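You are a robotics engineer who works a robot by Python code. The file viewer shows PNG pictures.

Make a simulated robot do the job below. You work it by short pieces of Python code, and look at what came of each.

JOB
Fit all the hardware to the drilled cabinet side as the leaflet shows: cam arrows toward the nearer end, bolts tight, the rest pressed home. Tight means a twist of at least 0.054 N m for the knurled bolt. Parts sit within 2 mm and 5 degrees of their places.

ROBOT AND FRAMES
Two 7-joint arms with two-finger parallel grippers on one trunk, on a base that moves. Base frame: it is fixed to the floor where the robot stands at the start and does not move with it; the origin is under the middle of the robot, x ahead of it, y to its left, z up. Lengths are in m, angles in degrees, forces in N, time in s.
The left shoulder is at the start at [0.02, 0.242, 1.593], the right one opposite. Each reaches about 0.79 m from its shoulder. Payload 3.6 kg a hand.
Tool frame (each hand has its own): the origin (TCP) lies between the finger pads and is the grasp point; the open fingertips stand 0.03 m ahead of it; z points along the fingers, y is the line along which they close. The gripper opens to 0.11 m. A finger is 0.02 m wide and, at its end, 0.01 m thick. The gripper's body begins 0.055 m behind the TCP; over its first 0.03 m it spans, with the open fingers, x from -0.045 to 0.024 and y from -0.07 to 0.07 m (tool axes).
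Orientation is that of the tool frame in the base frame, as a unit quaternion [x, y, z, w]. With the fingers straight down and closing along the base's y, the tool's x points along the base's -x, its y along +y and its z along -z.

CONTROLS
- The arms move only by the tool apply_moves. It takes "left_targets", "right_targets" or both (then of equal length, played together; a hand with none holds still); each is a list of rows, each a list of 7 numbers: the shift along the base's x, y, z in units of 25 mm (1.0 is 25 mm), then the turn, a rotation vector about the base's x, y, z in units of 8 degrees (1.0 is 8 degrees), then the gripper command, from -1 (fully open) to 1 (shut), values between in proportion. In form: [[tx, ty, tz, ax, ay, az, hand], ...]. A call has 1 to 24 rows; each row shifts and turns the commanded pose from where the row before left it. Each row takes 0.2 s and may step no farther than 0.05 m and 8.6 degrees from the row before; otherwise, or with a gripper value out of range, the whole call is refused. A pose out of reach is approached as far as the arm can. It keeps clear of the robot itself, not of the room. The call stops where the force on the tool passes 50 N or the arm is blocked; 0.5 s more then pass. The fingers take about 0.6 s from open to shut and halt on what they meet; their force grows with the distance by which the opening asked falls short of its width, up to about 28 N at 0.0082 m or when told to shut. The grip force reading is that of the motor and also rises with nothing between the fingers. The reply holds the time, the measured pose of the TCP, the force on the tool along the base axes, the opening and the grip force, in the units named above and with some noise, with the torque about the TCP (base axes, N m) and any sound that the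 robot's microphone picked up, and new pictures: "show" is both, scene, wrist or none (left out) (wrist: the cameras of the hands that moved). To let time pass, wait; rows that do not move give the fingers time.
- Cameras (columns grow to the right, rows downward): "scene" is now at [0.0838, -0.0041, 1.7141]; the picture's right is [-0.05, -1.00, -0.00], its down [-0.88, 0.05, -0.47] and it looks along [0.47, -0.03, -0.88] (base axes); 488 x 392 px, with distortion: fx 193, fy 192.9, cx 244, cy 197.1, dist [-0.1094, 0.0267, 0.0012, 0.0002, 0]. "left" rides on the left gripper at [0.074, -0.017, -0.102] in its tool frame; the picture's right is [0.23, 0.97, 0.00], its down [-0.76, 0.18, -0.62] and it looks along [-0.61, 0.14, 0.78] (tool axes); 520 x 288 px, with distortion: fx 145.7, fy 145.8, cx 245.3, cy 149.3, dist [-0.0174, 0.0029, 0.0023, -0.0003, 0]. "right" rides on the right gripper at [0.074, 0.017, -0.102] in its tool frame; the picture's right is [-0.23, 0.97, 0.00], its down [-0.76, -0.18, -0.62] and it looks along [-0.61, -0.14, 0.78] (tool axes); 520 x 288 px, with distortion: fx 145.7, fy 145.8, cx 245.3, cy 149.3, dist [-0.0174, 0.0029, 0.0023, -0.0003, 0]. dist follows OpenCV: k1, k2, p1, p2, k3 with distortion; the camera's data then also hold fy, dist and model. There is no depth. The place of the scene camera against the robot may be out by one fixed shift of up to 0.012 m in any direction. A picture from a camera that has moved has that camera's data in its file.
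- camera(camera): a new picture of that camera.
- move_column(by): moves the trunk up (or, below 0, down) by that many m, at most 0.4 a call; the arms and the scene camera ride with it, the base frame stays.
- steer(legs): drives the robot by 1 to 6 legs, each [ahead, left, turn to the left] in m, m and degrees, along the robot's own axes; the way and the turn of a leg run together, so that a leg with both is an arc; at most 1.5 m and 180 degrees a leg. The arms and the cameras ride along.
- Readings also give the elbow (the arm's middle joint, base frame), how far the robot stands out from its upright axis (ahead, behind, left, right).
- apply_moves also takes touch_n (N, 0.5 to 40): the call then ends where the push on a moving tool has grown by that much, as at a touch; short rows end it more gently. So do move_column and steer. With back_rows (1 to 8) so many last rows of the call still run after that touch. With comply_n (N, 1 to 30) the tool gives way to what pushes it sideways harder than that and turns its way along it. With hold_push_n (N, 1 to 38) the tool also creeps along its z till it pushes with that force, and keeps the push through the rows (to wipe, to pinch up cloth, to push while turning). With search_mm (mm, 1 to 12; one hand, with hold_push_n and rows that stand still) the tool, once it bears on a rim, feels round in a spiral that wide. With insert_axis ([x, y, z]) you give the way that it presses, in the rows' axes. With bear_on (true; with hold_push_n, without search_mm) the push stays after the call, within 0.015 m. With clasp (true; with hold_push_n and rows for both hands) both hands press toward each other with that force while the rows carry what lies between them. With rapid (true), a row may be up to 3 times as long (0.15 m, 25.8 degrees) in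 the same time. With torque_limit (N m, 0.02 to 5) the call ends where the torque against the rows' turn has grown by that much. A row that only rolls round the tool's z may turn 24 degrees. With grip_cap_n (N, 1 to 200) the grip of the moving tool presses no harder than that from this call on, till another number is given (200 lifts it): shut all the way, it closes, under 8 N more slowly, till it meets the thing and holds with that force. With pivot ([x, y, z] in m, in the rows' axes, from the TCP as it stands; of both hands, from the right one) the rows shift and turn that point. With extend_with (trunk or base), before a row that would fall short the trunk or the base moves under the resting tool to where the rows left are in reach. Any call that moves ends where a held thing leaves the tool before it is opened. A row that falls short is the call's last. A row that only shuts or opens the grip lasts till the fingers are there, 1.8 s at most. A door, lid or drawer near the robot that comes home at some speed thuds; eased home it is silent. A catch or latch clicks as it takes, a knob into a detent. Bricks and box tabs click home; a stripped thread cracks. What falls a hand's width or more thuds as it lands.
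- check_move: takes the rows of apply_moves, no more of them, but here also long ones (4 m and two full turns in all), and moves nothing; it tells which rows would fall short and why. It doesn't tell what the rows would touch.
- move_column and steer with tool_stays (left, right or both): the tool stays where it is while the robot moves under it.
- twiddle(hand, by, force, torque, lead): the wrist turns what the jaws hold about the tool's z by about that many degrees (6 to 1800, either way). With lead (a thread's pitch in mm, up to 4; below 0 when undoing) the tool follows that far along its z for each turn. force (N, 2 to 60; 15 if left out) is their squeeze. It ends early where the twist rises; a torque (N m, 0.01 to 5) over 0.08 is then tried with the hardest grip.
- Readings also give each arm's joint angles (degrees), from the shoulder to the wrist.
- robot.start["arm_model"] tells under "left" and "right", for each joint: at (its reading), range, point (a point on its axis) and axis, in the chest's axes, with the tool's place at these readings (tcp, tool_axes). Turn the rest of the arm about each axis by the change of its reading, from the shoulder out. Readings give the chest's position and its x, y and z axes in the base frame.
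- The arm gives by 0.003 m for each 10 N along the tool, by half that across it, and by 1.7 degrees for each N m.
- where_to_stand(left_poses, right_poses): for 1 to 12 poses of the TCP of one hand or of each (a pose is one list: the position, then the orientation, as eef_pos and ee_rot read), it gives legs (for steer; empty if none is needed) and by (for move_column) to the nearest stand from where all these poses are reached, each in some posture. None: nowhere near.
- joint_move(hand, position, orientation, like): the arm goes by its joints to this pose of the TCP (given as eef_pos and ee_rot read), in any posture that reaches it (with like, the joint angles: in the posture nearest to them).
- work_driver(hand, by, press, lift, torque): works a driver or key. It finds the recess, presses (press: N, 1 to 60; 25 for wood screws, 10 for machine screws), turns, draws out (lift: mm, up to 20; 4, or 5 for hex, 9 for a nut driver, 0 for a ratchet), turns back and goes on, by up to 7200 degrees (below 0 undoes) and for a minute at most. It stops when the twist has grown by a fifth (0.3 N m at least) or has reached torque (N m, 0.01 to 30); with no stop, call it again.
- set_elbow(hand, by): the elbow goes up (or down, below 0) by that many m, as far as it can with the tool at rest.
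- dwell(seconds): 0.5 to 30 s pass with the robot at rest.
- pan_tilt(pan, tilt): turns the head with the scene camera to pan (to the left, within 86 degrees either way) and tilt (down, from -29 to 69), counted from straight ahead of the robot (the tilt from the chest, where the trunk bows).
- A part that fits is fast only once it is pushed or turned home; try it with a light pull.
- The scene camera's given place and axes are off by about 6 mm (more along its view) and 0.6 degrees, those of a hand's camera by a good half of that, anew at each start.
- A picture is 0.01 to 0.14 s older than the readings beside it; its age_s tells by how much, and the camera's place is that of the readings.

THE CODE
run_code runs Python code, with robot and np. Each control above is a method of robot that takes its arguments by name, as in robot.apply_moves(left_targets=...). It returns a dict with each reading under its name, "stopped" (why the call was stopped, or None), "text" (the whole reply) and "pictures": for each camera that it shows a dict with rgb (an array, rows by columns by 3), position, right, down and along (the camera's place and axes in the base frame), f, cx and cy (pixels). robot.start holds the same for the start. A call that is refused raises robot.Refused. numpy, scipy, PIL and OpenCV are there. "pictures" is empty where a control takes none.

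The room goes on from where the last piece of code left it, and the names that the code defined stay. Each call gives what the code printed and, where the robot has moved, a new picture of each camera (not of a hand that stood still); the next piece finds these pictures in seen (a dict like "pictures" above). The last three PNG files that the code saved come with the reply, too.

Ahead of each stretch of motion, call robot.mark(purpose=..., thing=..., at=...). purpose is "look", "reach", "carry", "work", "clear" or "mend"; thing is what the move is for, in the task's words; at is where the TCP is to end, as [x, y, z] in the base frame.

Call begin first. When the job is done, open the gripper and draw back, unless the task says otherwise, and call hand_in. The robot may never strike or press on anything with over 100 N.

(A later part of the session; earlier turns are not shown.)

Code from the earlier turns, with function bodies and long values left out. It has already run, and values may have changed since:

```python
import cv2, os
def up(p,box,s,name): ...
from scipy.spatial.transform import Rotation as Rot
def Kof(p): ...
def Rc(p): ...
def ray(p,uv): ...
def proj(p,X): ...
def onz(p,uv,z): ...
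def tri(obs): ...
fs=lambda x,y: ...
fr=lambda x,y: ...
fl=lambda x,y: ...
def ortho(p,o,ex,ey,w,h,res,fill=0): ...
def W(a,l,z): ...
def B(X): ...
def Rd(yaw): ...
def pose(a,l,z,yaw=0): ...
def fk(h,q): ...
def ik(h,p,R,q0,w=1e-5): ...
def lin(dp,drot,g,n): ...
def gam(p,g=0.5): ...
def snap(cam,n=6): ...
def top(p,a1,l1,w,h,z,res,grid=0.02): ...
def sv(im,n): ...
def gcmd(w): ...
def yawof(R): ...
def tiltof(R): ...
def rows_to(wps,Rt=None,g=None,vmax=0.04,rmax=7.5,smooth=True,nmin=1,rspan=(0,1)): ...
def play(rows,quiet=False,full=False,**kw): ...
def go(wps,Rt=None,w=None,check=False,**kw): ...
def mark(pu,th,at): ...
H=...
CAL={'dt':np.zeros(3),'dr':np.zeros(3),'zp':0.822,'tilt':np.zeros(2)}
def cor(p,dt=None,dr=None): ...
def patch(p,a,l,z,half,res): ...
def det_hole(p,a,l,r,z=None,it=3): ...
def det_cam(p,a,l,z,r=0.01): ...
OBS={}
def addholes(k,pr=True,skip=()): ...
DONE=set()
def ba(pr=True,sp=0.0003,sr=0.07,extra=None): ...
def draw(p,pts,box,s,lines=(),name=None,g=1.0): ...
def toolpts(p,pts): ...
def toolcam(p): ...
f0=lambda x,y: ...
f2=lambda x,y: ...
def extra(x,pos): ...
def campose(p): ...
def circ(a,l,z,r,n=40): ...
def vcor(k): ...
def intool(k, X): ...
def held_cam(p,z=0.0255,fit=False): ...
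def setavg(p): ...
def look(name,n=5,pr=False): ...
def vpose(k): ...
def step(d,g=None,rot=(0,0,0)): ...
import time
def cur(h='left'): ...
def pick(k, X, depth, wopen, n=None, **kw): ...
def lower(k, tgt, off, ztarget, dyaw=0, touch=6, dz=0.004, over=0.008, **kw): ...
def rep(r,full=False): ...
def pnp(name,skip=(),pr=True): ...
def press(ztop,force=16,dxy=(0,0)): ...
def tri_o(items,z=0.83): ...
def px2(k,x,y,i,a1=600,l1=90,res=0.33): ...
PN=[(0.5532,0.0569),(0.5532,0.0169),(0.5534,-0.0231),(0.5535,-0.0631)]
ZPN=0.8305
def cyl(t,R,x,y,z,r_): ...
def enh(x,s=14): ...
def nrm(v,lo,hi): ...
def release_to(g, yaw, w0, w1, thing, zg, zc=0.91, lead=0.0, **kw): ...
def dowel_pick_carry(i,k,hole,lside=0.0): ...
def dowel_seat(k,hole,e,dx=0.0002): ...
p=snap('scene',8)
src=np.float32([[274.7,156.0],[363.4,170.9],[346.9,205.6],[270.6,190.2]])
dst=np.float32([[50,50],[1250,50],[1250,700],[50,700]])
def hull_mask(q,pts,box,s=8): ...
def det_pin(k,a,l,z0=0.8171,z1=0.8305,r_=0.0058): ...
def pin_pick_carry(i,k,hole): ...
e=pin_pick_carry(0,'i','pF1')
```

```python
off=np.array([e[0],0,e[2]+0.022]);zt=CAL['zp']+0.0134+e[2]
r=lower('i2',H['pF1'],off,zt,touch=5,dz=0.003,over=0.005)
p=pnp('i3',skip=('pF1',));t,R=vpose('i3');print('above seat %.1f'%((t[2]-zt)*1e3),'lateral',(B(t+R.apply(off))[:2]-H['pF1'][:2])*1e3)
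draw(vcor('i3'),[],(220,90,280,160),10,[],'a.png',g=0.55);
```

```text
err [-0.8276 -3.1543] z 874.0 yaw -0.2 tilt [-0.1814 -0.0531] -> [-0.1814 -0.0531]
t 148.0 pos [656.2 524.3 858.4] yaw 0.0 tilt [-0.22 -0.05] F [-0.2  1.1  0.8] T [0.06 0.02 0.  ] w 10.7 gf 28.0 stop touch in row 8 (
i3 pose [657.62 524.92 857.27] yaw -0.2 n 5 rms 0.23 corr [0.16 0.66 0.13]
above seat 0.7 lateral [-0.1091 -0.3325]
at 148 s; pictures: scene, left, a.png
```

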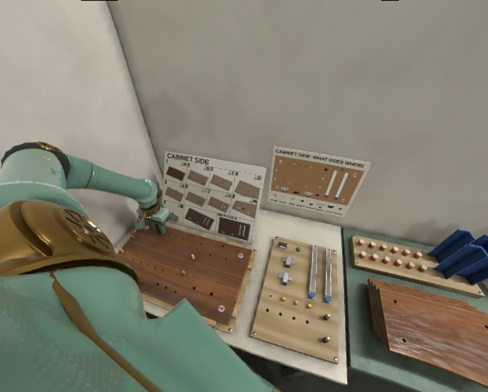

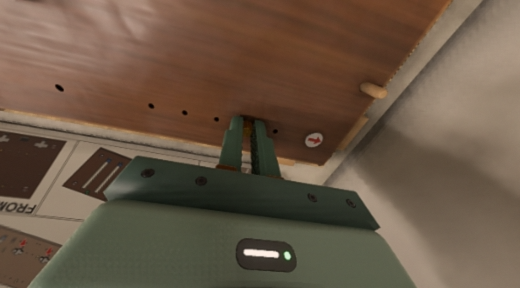

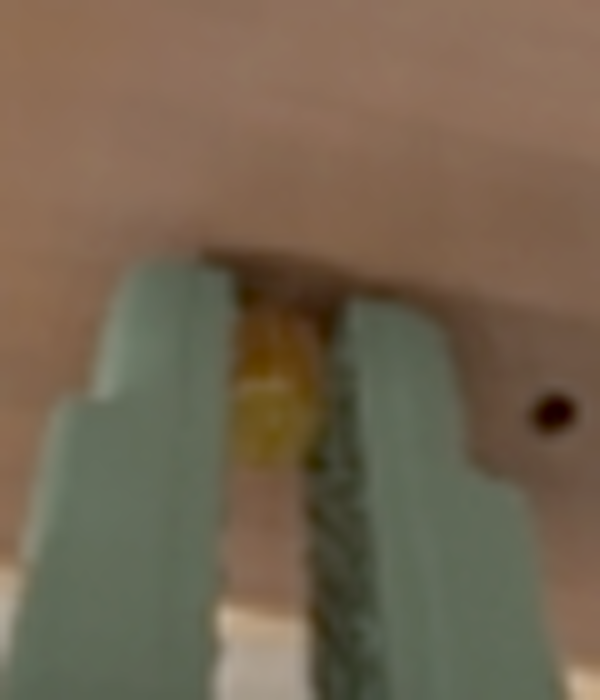

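```python
DONE.add('pF1');mark('work','shelf pin',(H['pF1'][0],H['pF1'][1],0.857))
r=play([step((0,0,0))]*6,hold_push_n=11);p=pnp('i4')
r=play([step((0,0,0.003)),step((0,0,0.003)),step((0,0,0)),step((0,0,0)),step((0,0,0))]);p=pnp('i5')
sv(np.hstack([draw(vcor(k),[],(220,90,280,160),8,[],g=0.55) for k in ('i3','i4','i5')]),'a.png')
```

```text
t 149.4 pos [656.1 524.1 858.4] yaw 0.0 tilt [-0.05  0.22] F [-0.8  2.4 10.9] T [ 0.06 -0.03  0.  ] w 10.7 gf 28.1 stop None
   >> left_mean force: [0.55, 2.21, 8.86]
i4 pose [657.49 524.75 857.29] yaw -0.1 n 5 rms 0.23 corr [0.75 0.67 0.21]
t 150.5 pos [655.9 524.2 858.7] yaw 0.0 tilt [-0.25  0.07] F [0.6 2.3 0.8] T [ 0.09 -0.01  0.02] w 10.7 gf 28.3 stop None
   >> left_mean force: [1.46, 1.97, -0.39]
i5 pose [657.28 524.79 857.62] yaw -0.1 n 5 rms 0.23 corr [0.66 0.98 0.  ]
at 151 s; pictures: scene, a.png
```

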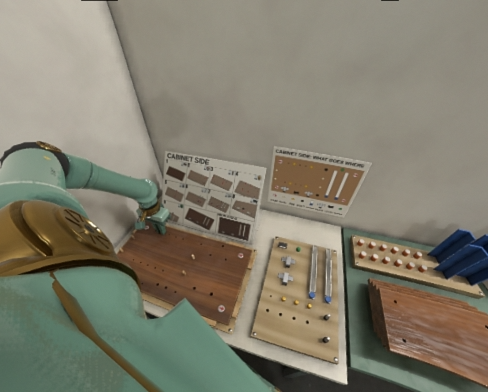

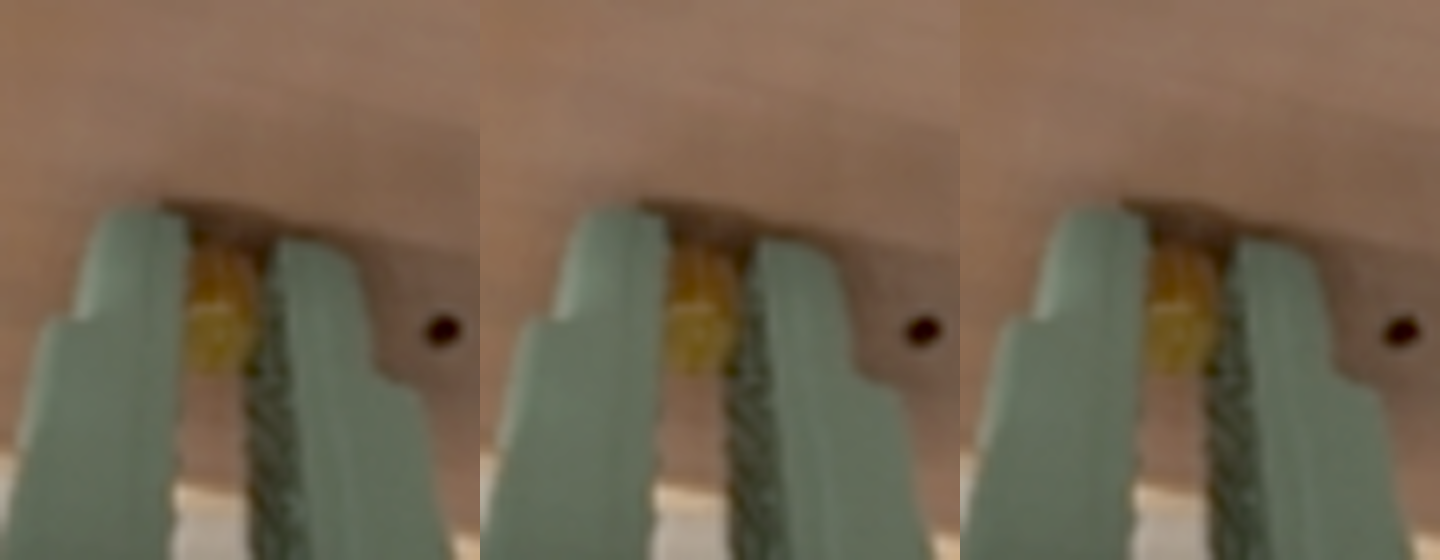

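```python
r=play([step((0,0,0.0012)),step((0,0,0)),step((0,0,0)),step((0,0,0))]);p=pnp('i6')
```

```text
t 151.4 pos [656.9 525.1 859.1] yaw 0.0 tilt [-0.25  0.07] F [-0.2  2.2 -1. ] T [0.08 0.04 0.01] w 10.7 gf 29.3 stop None
   >> left_mean force: [0.76, 2.38, -1.07]
i6 pose [657.53 524.8  858.77] yaw -0.2 n 5 rms 0.22 corr [0.29 0.45 0.38]
at 151 s; pictures: scene
```

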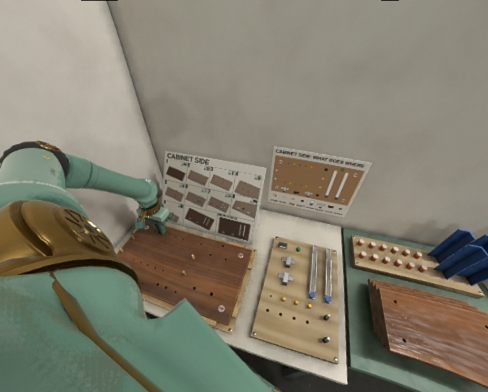

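```python
r=play([step((0,0.0003,-0.002)),step((0,0,-0.002)),step((0,0,-0.002))],touch_n=7)
keep={'l0','l1','l2','a0','a1','a3','a5','b0','b2','b4','c0','c2','c5','d2','d4','e0','e2','f2','g2','g3','h2','i0','i2','i3','f0'}
def prune():
    for k in list(OBS):
        if k[0] not in keep: del OBS[k]
prune();t_=time.time();ba(extra=extra,sp=0.0005,sr=0.06);print(time.time()-t_)
r=release_to((PN[1][0],PN[1][1],0.874),0.0,0.020,0.020,('shelf pin','shelf pin'),0.8515,zc=0.905)
p=pnp('j0');q=vcor('j0')
draw(q,[],(220,90,280,160),10,[circ(*PN[1],ZPN,0.005)],'a.png',g=0.7);
```

```text
t 152.8 pos [656.9 525.8 857.6] yaw 0.0 tilt [-0.25  0.07] F [-1.   0.9  1.5] T [ 0.02  0.03 -0.01] w 10.7 gf 27.5 stop touch in row 3 (
cost 88.5 n 323 dt [-0.7378  0.7674 -0.6928] +- [0.1931 0.3211 0.3689] dr [ 0.0104 -0.0326 -0.3045] +- [0.0398 0.0274 0.0283] zp 822.6 +- 0.4
e2 8 rms 0.03 [ 0.01 -0.62 -0.05] [ 0.   -0.01 -0.02]
f0 5 rms 0.10 [ 0.49 -0.28  0.16] [ 0.   -0.03 -0.05]
f2 10 rms 0.05 [0.38 0.18 0.54] [-0.02 -0.01  0.  ]
g2 15 rms 0.06 [-0.27 -0.28  0.53] [ 0.01 -0.02  0.02]
g3 13 rms 0.04 [-0.31  0.22  0.38] [ 0.01 -0.    0.08]
h2 14 rms 0.04 [0.5  0.73 0.52] [-0.   -0.01 -0.02]
i0 4 rms 0.11 [-0.49  0.3   0.33] [ 0.03 -0.    0.05]
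i2 4 rms 0.04 [-0.6   0.59  0.33] [-0.    0.03 -0.01]
i3 5 rms 0.02 [ 0.02 -0.02 -0.32] [ 0.02 -0.   -0.01]
l0 7 rms 0.07 [0.01 0.59 0.1 ] [ 0.   -0.01  0.01]
l1 2 rms 0.06 [0.38 0.46 0.27] [-0.02 -0.01 -0.15]
l2 12 rms 0.07 [-0.41 -0.26  0.49] [ 0.  0. -0.]
{'boltF': (658.8, 348.8), 'boltN': (468.7, 348.3), 'bump': (677.0, 267.0), 'ca1': (455.3, 468.4), 'ca2': (455.1, 484.3), 'camFR': (658.9, 190.9), 'camNL': (467.9, 603.0), 'camNR': (469.6, 190.4), 'dowLF': (594.2, 618.9), 'dowLN': (530.4, 618.6), 'dowRF': (595.7, 348.8), 'dowRN': (531.7, 348.6), 'pF0': (657.6, 557.0), 'pF1': (657.9, 525.0), 'pF2': (658.0, 492.9), 'pF3': (658.1, 460.9), 'pF4': (658.3, 428.9), 'pN0': (517.8, 556.6), 'pN1': (518.0, 524.6), 'pN2': (518.1, 492.6), 'pN3': (518.3, 460.6), 'pN4': (518.5, 428.5), 'plL1': (469.9, 535.5), 'plL2': (469.7, 567.4), 'plR1': (470.6, 385.4), 'plR2': (470.5, 417.4), 'rF1': (628.2, 236.9), 'rF2': (627.8, 296.8), 'rN1': (500.2, 236.5), 'rN2': (500.0, 296.4)}
{'cA': [468.7, 26.5, 829.9], 'cB': [458.9, -73.7, 829.9]}
4.358848333358765
t 157.1 pos [553.2  15.7 875.3] yaw 0.0 tilt [ 0.36 -0.04] F [ 0.7 -0.1 -0.3] T [-0.01 -0.01  0.  ] w 19.6 gf 0.1 stop None
   q [41.1, 29.8, -70.9, 105.3, 80.2, -110.4, 127.0] elbow [0.537 0.305 1.078] chest [0.204  0.046  1.3027]
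j0 pose [554.05  15.34 874.19] yaw -0.0 n 4 rms 0.10 corr [ 0.52 -0.05 -0.19]
at 157 s; pictures: scene, left, a.png
```

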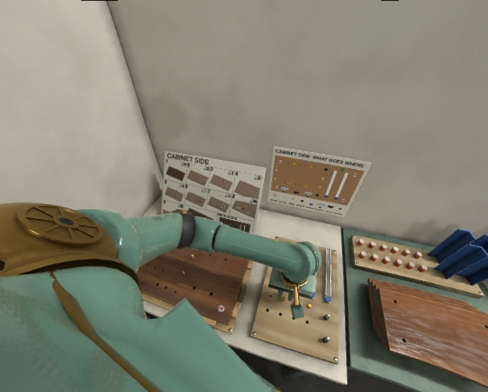

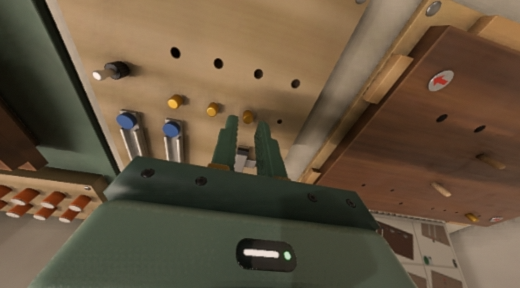

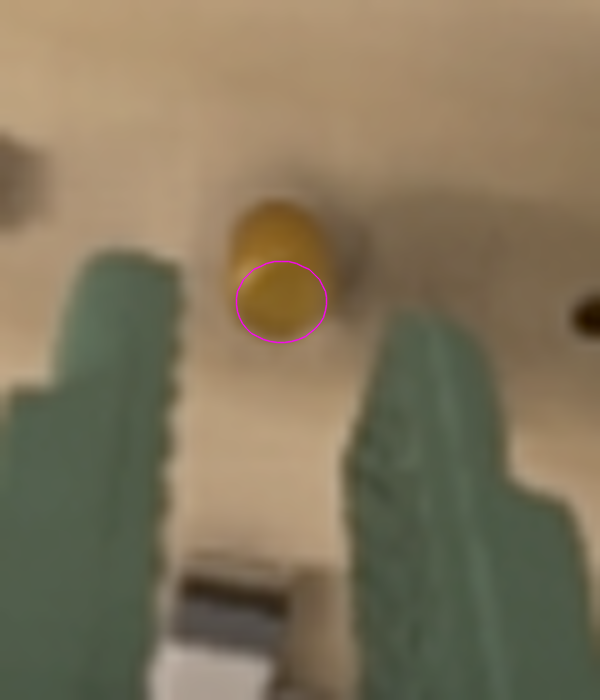

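```python
e=pin_pick_carry(1,'j','pN1')
```

```text
pin at 552.72 16.99 area ratio 1.02
shift [ -1.4489   1.6751 -22.6887]
t 158.5 pos [551.8  17.6 851.6] yaw 0.0 tilt [ 0.38 -0.16] F [-0.6 -0.5  0.5] T [-0.01 -0.01 -0.04] w 10.5 gf 28.2 stop None
   >> left_mean force: [-0.37, 0.0, 0.1]
j1 pose [551.82  17.6  851.61] yaw -0.1 n 3 rms 0.05 corr [0.08 0.06 0.12]
top in tool [-0.7491 -0.5495 21.1197]
t 162.3 pos [515.8 525.3 874.5] yaw 0.0 tilt [-0.14  0.09] F [ 0.3 -0.1 -0.1] T [-0.02 -0.03  0.01] w 10.5 gf 27.4 stop None
   q [2.5, 103.4, -76.1, 106.2, 82.8, -14.8, 42.3] elbow [0.453 0.54  1.348] chest [0.2039 0.0462 1.3027]
j2 pose [516.03 525.12 873.54] yaw -0.0 n 12 rms 0.06 corr [ 0.2  -0.36  0.19]
at 162 s; pictures: scene, left, a.png
```

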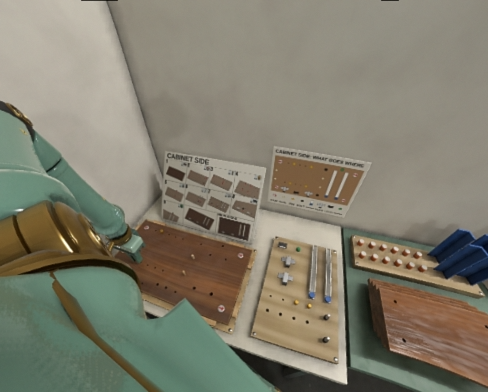

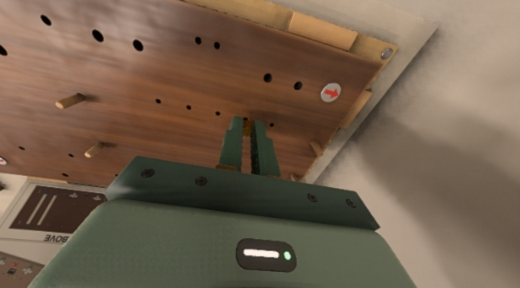

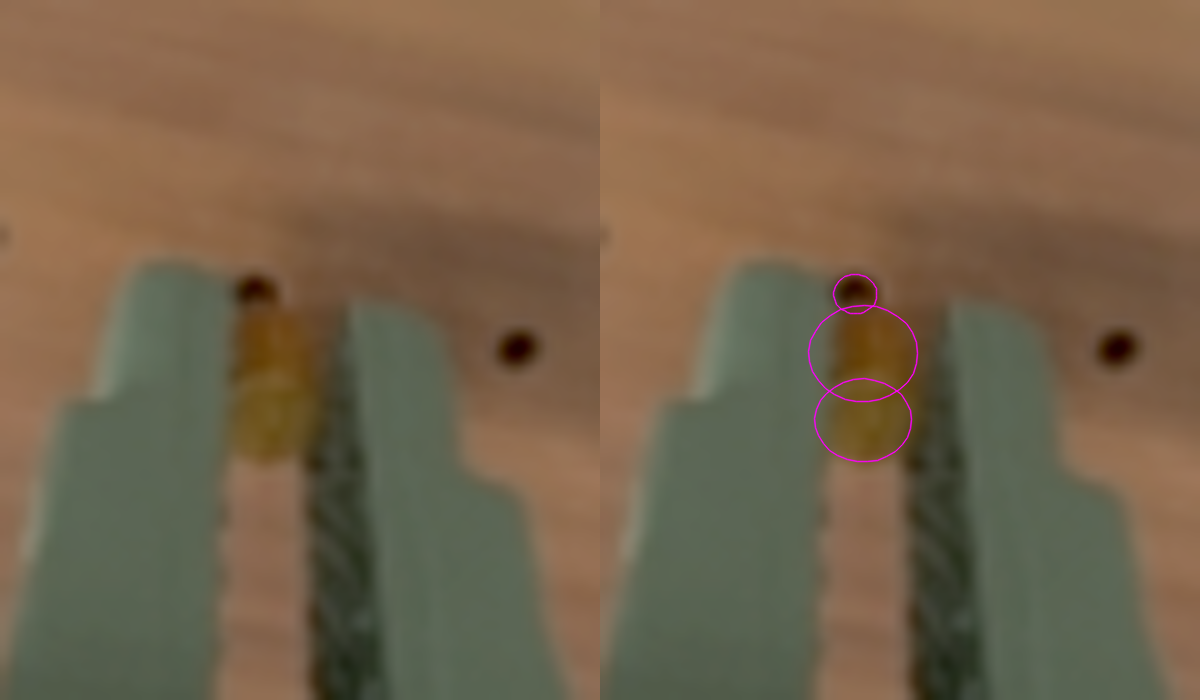

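```python
def pin_seat(k,hole,e):
    off=np.array([e[0],0.0003,e[2]+0.022]);zt=CAL['zp']+0.0136+e[2]
    r=lower(k+'2',H[hole],off,zt,touch=8,dz=0.003,over=0.007)
    p=pnp(k+'3',skip=(hole,));t,R=vpose(k+'3');print('above seat %.1f'%((t[2]-zt)*1e3),'lateral',(B(t+R.apply(off))[:2]-H[hole][:2])*1e3)
    sv(np.hstack([draw(vcor(k+j),[],(220,90,280,160),8,[],g=0.55) for j in '23']),'b.png')
    ok=t[2]-zt<0.0012
    if ok: DONE.add(hole)
    return ok
if pin_seat('j','pN1',e):
    r=release_to((PN[2][0],PN[2][1],0.874),0.0,0.020,0.020,('shelf pin','shelf pin'),0.8515,zc=0.905)
    p=pnp('k0');q=vcor('k0')
    draw(q,[],(220,90,280,160),10,[circ(*PN[2],ZPN,0.005)],'a.png',g=0.7);
```

```text
err [ 1.3563 -0.9173] z 873.5 yaw -0.0 tilt [-0.1967  0.1016] -> [-0.1967  0.1016]
t 163.9 pos [518.3 525.8 867.7] yaw 0.0 tilt [-0.14  0.09] F [ 0.1 -0.2  2.1] T [-0.03 -0.    0.01] w 10.5 gf 27.7 stop touch in row 5 (
j3 pose [518.62 525.12 866.52] yaw -0.1 n 12 rms 0.07 corr [ 0.27  0.04 -0.26]
above seat 9.2 lateral [1.2759 0.912 ]
at 164 s; pictures: scene, left, b.png
```

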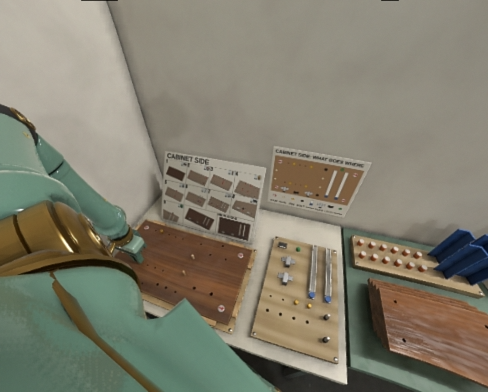

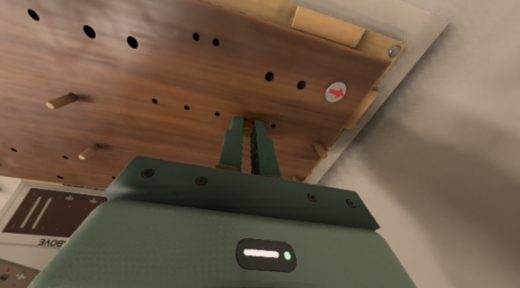

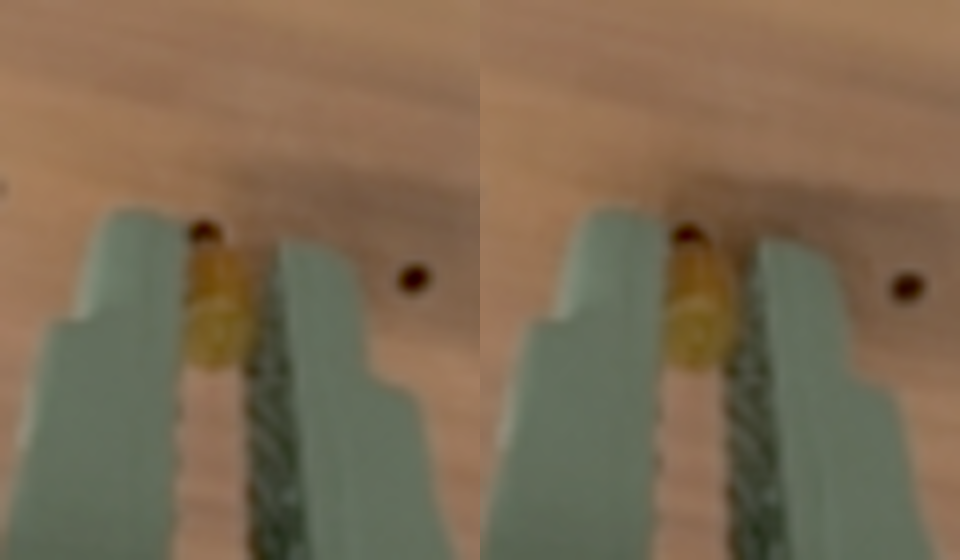

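```python
off=np.array([e[0],0.0003,e[2]+0.022]);zt=CAL['zp']+0.0136+e[2]
t,R=vpose('j3');err=np.array(H['pN1'][:2])-B(t+R.apply(off))[:2]
r=play([step((err[0],err[1],0.0008)),step((0,0,0))]+[step((0,0,-0.003))]*6,touch_n=8)
p=pnp('j4',skip=('pN1',));t,R=vpose('j4');print('above seat %.1f'%((t[2]-zt)*1e3),'lateral',(B(t+R.apply(off))[:2]-H['pN1'][:2])*1e3)
draw(vcor('j4'),[],(220,90,280,160),8,[],'a.png',g=0.55);
```

```text
t 165.8 pos [516.5 523.7 859.4] yaw 0.0 tilt [-0.27  0.18] F [-1.2  2.4  2.2] T [0.07 0.05 0.01] w 10.5 gf 28.0 stop touch in row 7 (
j4 pose [516.85 523.95 857.47] yaw -0.1 n 12 rms 0.07 corr [-0.16  0.38 -0.62]
above seat 0.1 lateral [-0.5858 -0.1437]
at 166 s; pictures: scene, left, a.png
```

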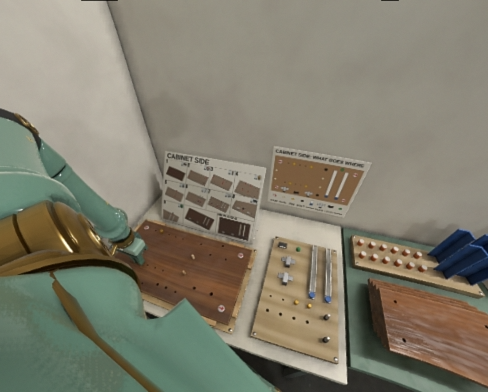

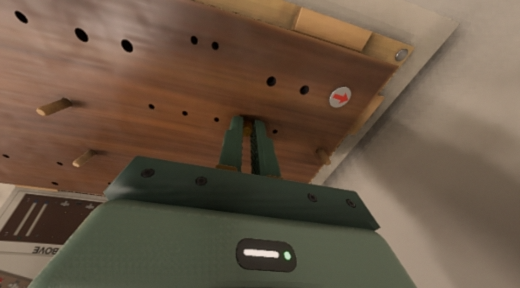

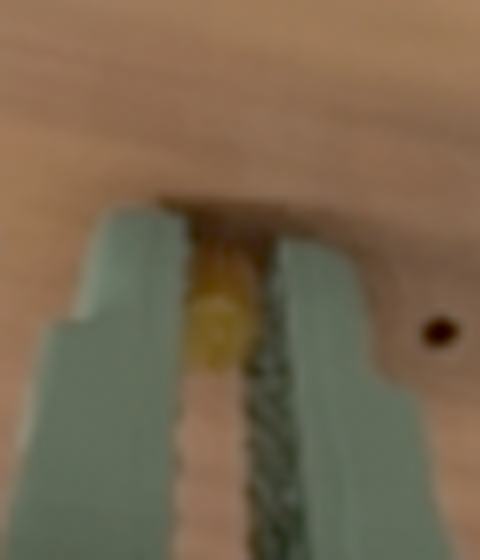

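```python
DONE.add('pN1')
r=release_to((PN[2][0],PN[2][1],0.874),0.0,0.020,0.020,('shelf pin','shelf pin'),0.8515,zc=0.905)
p=pnp('k0');q=vcor('k0')
draw(q,[],(220,90,280,160),10,[circ(*PN[2],ZPN,0.005)],'a.png',g=0.7);
print(det_pin('k0',*PN[2]))
```

```text
t 170.2 pos [554.3 -23.3 874.7] yaw -0.1 tilt [0.11 0.02] F [-0.1 -0.4 -0.1] T [-0.02 -0.04  0.01] w 19.6 gf 0.0 stop None
   q [42.1, 22.4, -69.9, 98.6, 80.4, -112.9, 127.5] elbow [0.536 0.268 1.074] chest [0.204  0.0463 1.303 ]
k0 pose [554.18 -23.4  874.51] yaw -0.0 n 3 rms 0.09 corr [-0.32  0.13  0.42]
pin at 552.72 -22.63 area ratio 1.00
(np.float64(0.5527203490490648), np.float64(-0.02262834229530303))
at 170 s; pictures: scene, left, a.png
```

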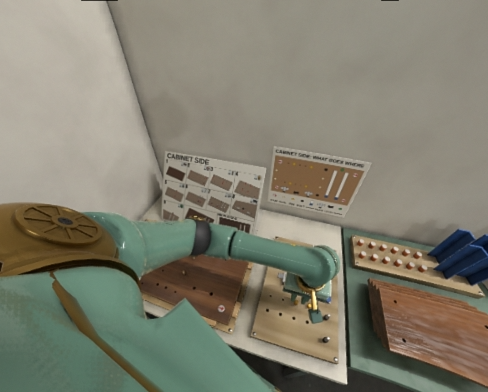

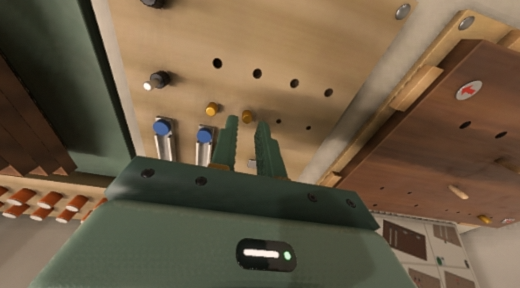

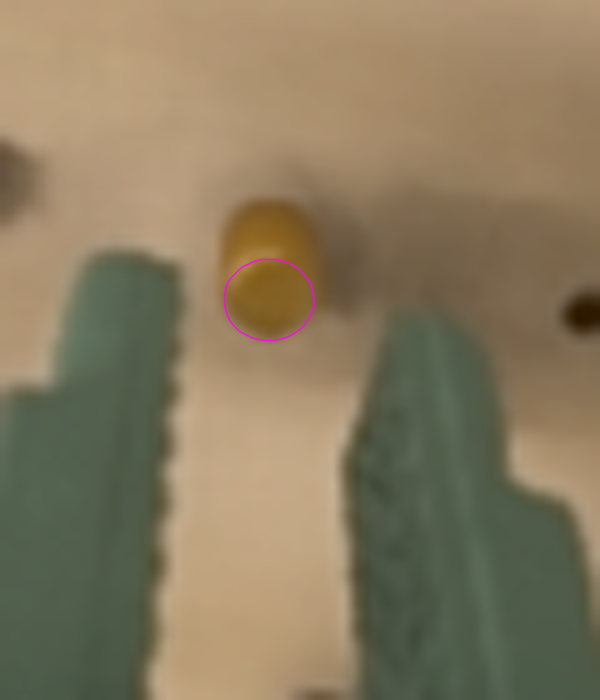

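```python
e=pin_pick_carry(2,'k','pF4')
```

```text
pin at 552.72 -22.63 area ratio 1.00
shift [ -1.5062   0.7568 -23.006 ]
t 171.8 pos [551.1 -22.2 852.5] yaw -0.1 tilt [ 0.25 -0.07] F [-0.3 -0.4 -0.1] T [0.   0.02 0.02] w 10.7 gf 27.9 stop None
   >> left_mean force: [0.03, -0.51, -0.07]
k1 pose [552.02 -22.46 852.04] yaw -0.0 n 2 rms 0.08 corr [-0.17 -0.01 -0.22]
top in tool [-0.6164 -0.1326 21.5434]
t 175.1 pos [655.8 429.6 876.9] yaw -0.1 tilt [ 0.25 -0.07] F [ 0.  -0.1  0.4] T [ 0.01 -0.01  0.01] w 10.7 gf 27.9 stop None
   q [15.6, 86.7, -55.3, 96.6, 94.1, -55.3, 51.4] elbow [0.468 0.532 1.265] chest [0.2039 0.0463 1.3027]
k2 pose [655.19 429.39 875.79] yaw -0.0 n 6 rms 0.07 corr [-0.93 -0.75  0.31]
at 175 s; pictures: scene, left, a.png
```

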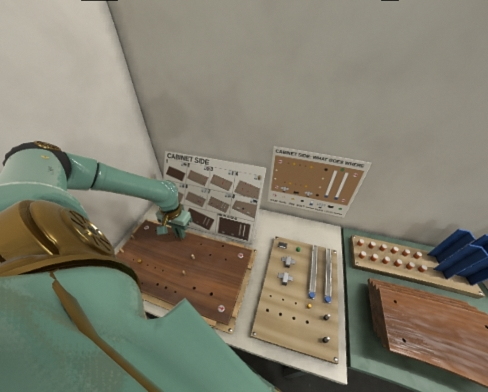

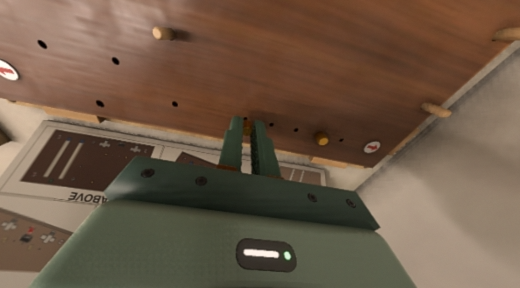

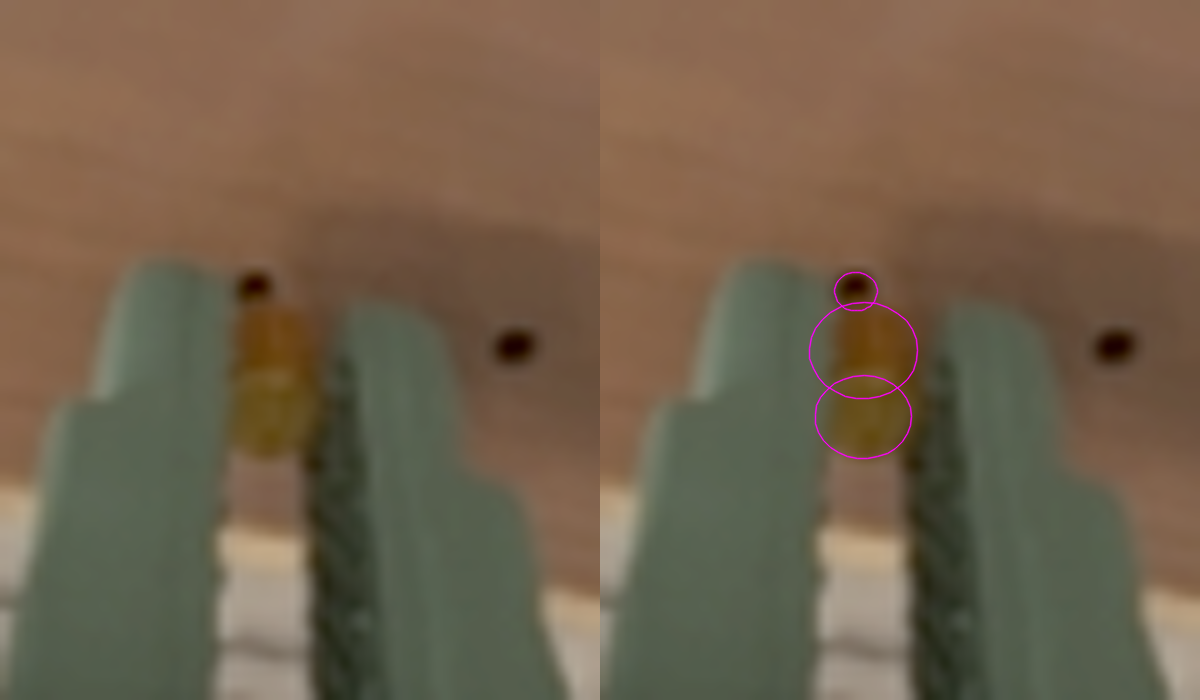

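```python
def approach(k,k2,tgt,off,zgo,skip=(),dyaw=0):
    t,R=vpose(k);tl=tiltof(R);rot=np.array([-tl[1],tl[0],dyaw]) if np.abs(tl).max()>0.35 else np.array([0,0,dyaw])
    R2=Rot.from_rotvec(np.radians(W(*rot)))*R
    err=np.array(tgt[:2])-B(t+R2.apply(off))[:2];dz=zgo-t[2];print('approach err',err*1e3)
    play([step((err[0],err[1],dz*0.5),rot=rot),step((0,0,dz*0.5))])
    return pnp(k2,skip=skip)
def pin_seat(k,hole,e):
    off=np.array([e[0]+0.0002,0.0003,e[2]+0.022]);zt=CAL['zp']+0.0136+e[2]
    approach(k+'2',k+'2b',H[hole],off,zt+0.0125,skip=(hole,))
    t,R=vpose(k+'2b');err=np.array(H[hole][:2])-B(t+R.apply(off))[:2];print('err',err*1e3)
    r=play([step((err[0],err[1],-0.001))]+[step((0,0,-0.003))]*7,touch_n=8)
    p=pnp(k+'3',skip=(hole,));t,R=vpose(k+'3');print('above seat %.1f'%((t[2]-zt)*1e3),'lateral',(B(t+R.apply(off))[:2]-H[hole][:2])*1e3)
    sv(np.hstack([draw(vcor(k+j),[],(220,90,280,160),8,[],g=0.55) for j in ('2b','3')]),'b.png')
    ok=t[2]-zt<0.0012
    if ok: DONE.add(hole)
    return ok
if pin_seat('k','pF4',e):
    r=release_to((PN[3][0]-0.0007,PN[3][1],0.874),0.0,0.020,0.020,('shelf pin','shelf pin'),0.8515,zc=0.905)
    p=pnp('m0');q=vcor('m0')
    draw(q,[],(220,90,280,160),10,[circ(*PN[3],ZPN,0.005)],'a.png',g=0.7);
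```

```text
approach err [ 2.5091 -0.7012]
t 175.8 pos [659.  430.1 871. ] yaw -0.1 tilt [ 0.25 -0.07] F [-0.6 -0.9  0.5] T [0.03 0.04 0.04] w 10.7 gf 28.1 stop None
k2b pose [658.86 429.56 870.1 ] yaw -0.0 n 7 rms 0.06 corr [ 0.14 -0.45  0.01]
err [-1.1736 -0.8635]
t 177.7 pos [658.1 428.4 858.6] yaw -0.1 tilt [0.22 0.05] F [-0.6  0.8  2.1] T [0.03 0.   0.01] w 10.7 gf 28.4 stop touch in row 7 (
k3 pose [657.85 428.49 857.85] yaw -0.0 n 6 rms 0.06 corr [-0.66 -0.57 -0.46]
above seat 0.1 lateral [ 0.1326 -0.1497]
t 181.9 pos [552.2 -64.4 873. ] yaw -0.1 tilt [0.11 0.02] F [-0.4 -0.7  0.4] T [-0.01 -0.03  0.01] w 19.6 gf 0.1 stop None
   q [44.1, 15.2, -70.5, 90.9, 79.7, -112.8, 127.2] elbow [0.534 0.223 1.074] chest [0.2039 0.0462 1.3027]
m0 pose [552.05 -64.45 873.44] yaw -0.0 n 2 rms 0.11 corr [-0.12  0.16  0.2 ]
at 182 s; pictures: scene, left, b.png, a.png
```

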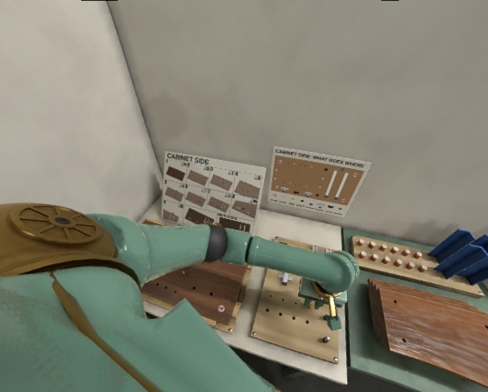

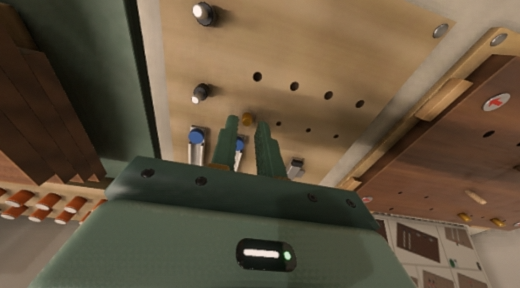

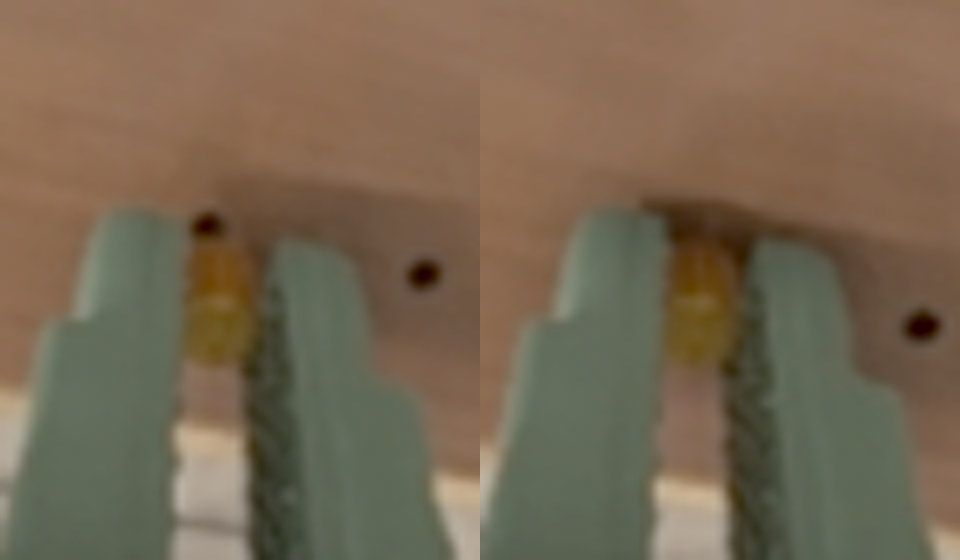

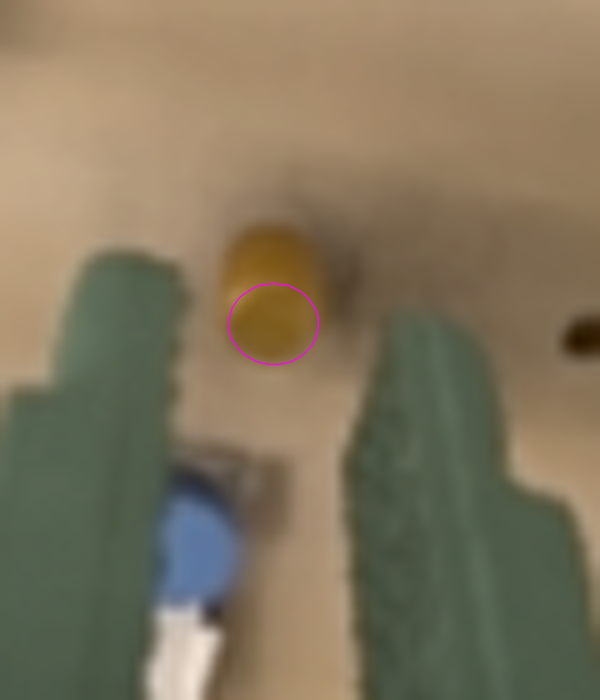

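```python
e=pin_pick_carry(3,'m','pN4')
```

```text
pin at 553.05 -62.8 area ratio 1.05
shift [  0.9555   1.6352 -21.9422]
t 183.3 pos [552.7 -62.1 853.3] yaw 0.0 tilt [-0.34 -0.07] F [-0.4 -0.2 -0.1] T [-0.02 -0.01  0.  ] w 10.6 gf 27.9 stop None
   >> left_mean force: [-0.47, -0.71, -0.02]
m1 pose [552.85 -62.4  851.9 ] yaw 0.0 n 0 rms 0.00 corr [0. 0. 0.]
top in tool [-0.3315 -0.3571 21.4042]
t 186.7 pos [518.9 430.5 876.1] yaw 0.0 tilt [0.02 0.47] F [-0.4 -0.1 -0.4] T [ 0.01  0.03 -0.03] w 10.6 gf 27.6 stop None
   q [7.2, 99.1, -70.6, 119.7, 59.5, -34.9, 79.6] elbow [0.453 0.538 1.323] chest [0.2039 0.0464 1.3029]
m2 pose [519.54 430.37 874.85] yaw -0.0 n 12 rms 0.05 corr [ 0.11  0.04 -0.22]
at 187 s; pictures: scene, left, a.png
```

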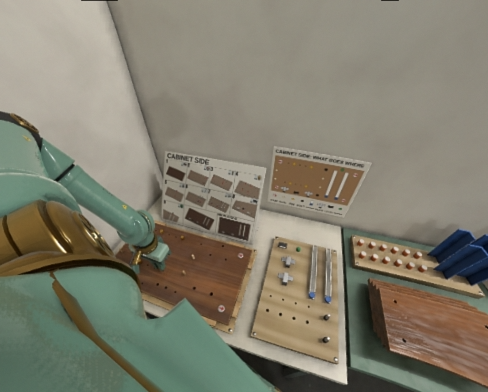

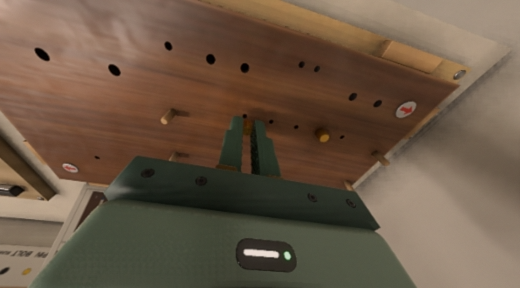

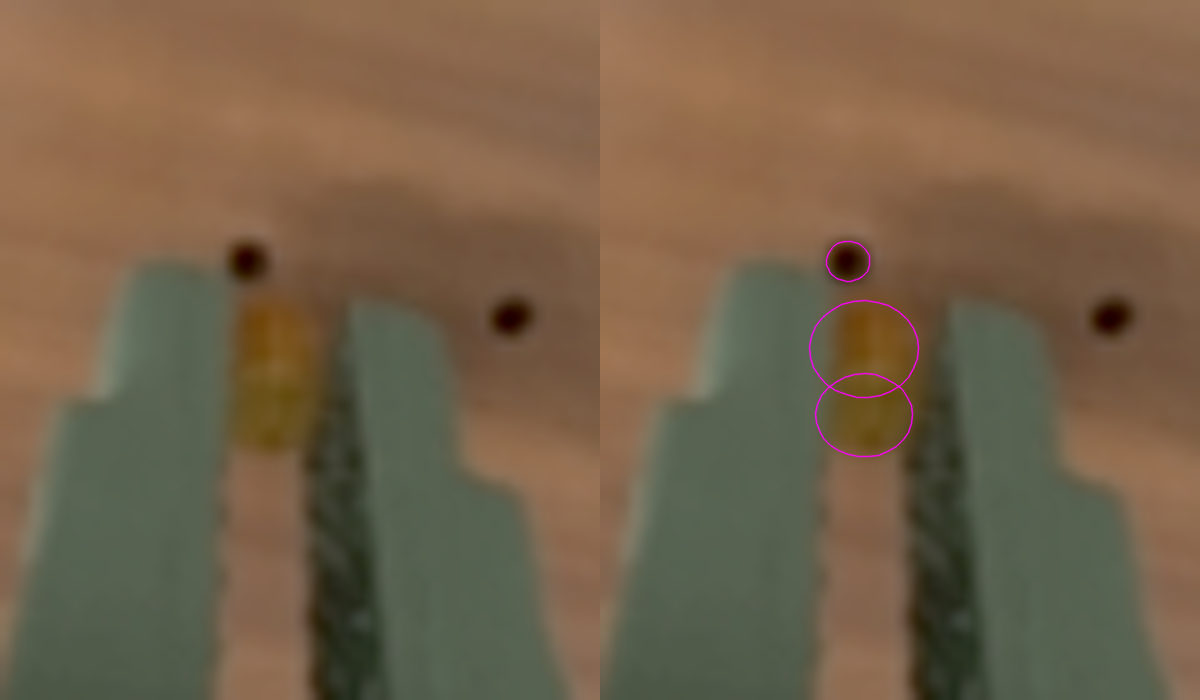

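```python
e[0]+=0.0002
ok=pin_seat('m','pN4',e)
ims=[]
for k in ('e0','f0','g0','h0','i0','k0','m0','c0'):
    q=vcor(k);u,v=proj(q,W(0.534,-0.108,0.835)).round().astype(int);u=min(max(u,30),490);v=min(max(v,22),266)
    ims.append(draw(q,[],(u-30,v-22,u+30,v+22),6,g=0.6))
sv(np.vstack([np.hstack(ims[:4]),np.hstack(ims[4:])]),'a.png')
def bright(k,X,rad=6):
    q=vcor(k);u,v=proj(q,X).round().astype(int)
    if not(rad<u<519-rad and rad<v<287-rad): return None
    x=q['rgb'][v-rad:v+rad+1,u-rad:u+rad+1,2].astype(float);w=np.clip(x-(x.max()*0.75),0,x.max()*0.15);g=np.mgrid[-rad:rad+1,-rad:rad+1]
    return np.array([u+(w*g[1]).sum()/w.sum(),v+(w*g[0]).sum()/w.sum()])
for a0 in (0.472,0.534):
    X=W(a0,-0.108,0.862)
    for it in range(2):
        obs=[(vcor(k),bright(k,X,9 if it==0 else 6)) for k in ('e0','f0','g0','h0','i0','k0','m0','c0','a0','j0')];obs=[o for o in obs if o[1] is not None]
        X,res=tri(obs)
    print(B(X)*1e3,res)
```

```text
approach err [-0.9965 -2.1513]
t 187.4 pos [517.6 428.  870.9] yaw -0.1 tilt [ 0.16 -0.2 ] F [-0.5 -0.2 -0.5] T [-0.02 -0.03  0.01] w 10.6 gf 28.0 stop None
m2b pose [517.99 427.3  870.53] yaw -0.1 n 13 rms 0.06 corr [0.21 0.04 0.45]
err [0.4237 0.9697]
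t 189.3 pos [518.  430.2 859. ] yaw -0.1 tilt [ 0.14 -0.09] F [-0.4 -0.3  1.1] T [ 0.04 -0.   -0.01] w 10.6 gf 28.1 stop touch in row 7 (
m3 pose [518.48 428.26 858.01] yaw -0.1 n 12 rms 0.05 corr [ 0.17 -0.93  0.31]
above seat 0.4 lateral [ 0.0167 -0.0062]
[ 473.6746 -115.6024  848.8517] [array([-0.5, -0.4]), array([1.1, 0.2]), array([-0.3,  0.1]), array([-0.3,  0.2]), array([ 0.3, -0. ]), array([-0.2,  0. ])]
[ 533.6585 -115.8142  848.0924] [array([ 0.1, -0.4]), array([ 1.1, -0.1]), array([-0.1,  0.1]), array([-0.2,  0.2]), array([-0.1, -0.3]), array([-0.6,  0.1]), array([0.2, 0.1]), array([-0.2,  0.3]), array([-0.1, -0.1])]
at 189 s; pictures: scene, left, b.png, a.png
```

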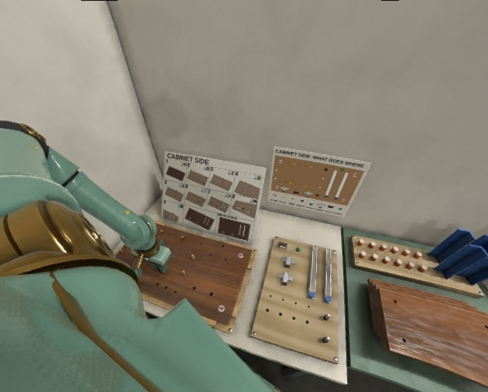

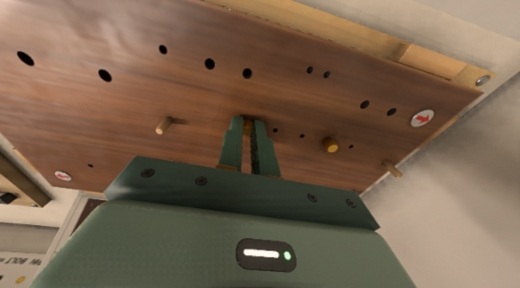

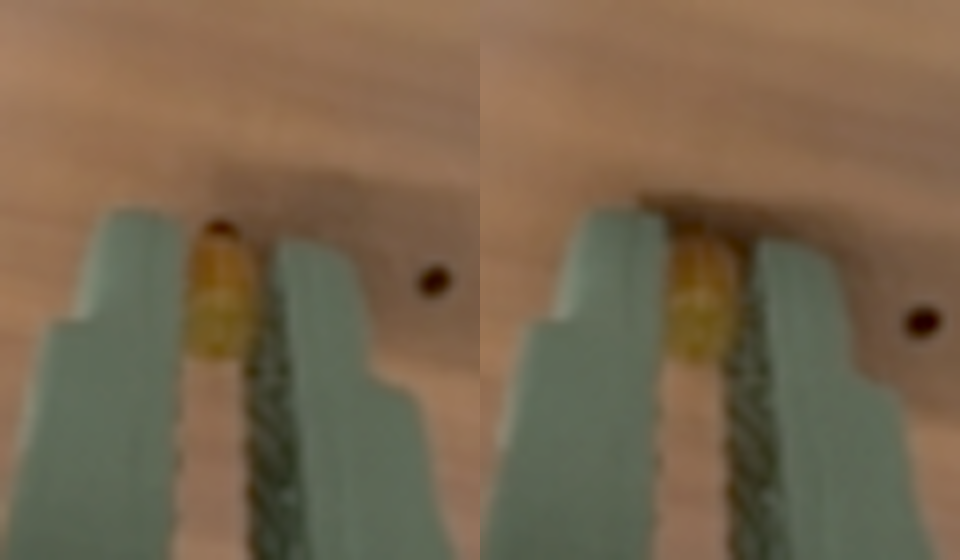

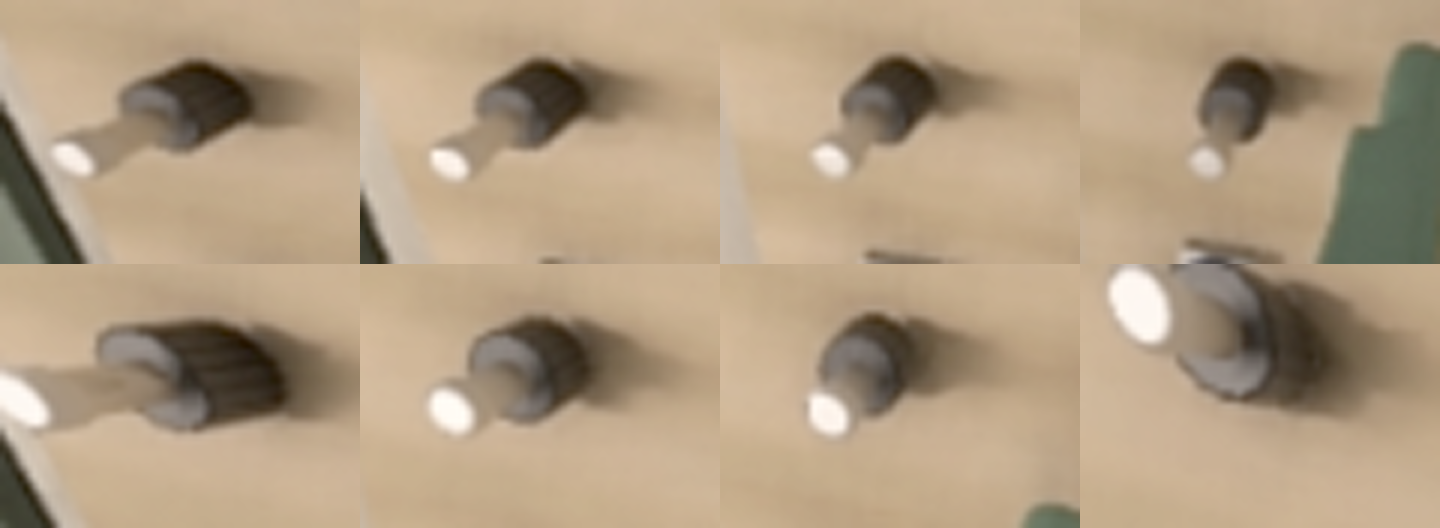

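```python
BO=[(0.5337,-0.1157),(0.4737,-0.1156)];ZB=0.8485
ims=[]
for k in ('e0','f0','i0','k0'):
    q=vcor(k);u,v=proj(q,W(0.534,-0.116,0.835)).round().astype(int);u=min(max(u,30),490);v=min(max(v,22),266)
    ims.append(draw(q,[],(u-30,v-22,u+30,v+22),11,[circ(*BO[0],0.817,0.007),circ(*BO[0],0.831,0.007),circ(*BO[0],ZB,0.0035)],g=0.6))
sv(np.vstack([np.hstack(ims[:2]),np.hstack(ims[2:])]),'b.png')
assert ok
r=release_to((BO[0][0],BO[0][1],0.885),0.0,0.020,0.024,('shelf pin','knurled bolt'),0.851,zc=0.91)
p=pnp('n0');q=vcor('n0')
sv(np.hstack([draw(q,[],(220,90,280,160),10,ln,g=0.7) for ln in ([],[circ(*BO[0],0.817,0.007),circ(*BO[0],0.831,0.007),circ(*BO[0],ZB,0.0035)])]),'a.png')
```

```text
t 193.7 pos [ 533.6 -116.5  886.4] yaw 0.0 tilt [0.2  0.16] F [1.1 0.3 0. ] T [ 0.   -0.01 -0.03] w 23.5 gf 0.0 stop None
   q [45.9, 5.3, -70.2, 83.3, 79.8, -116.1, 130.1] elbow [0.519 0.169 1.075] chest [0.204  0.0462 1.3029]
n0 pose [ 533.38 -116.93  885.75] yaw 0.1 n 1 rms 0.10 corr [-0.25  0.08  0.13]
at 194 s; pictures: scene, left, b.png, a.png
```

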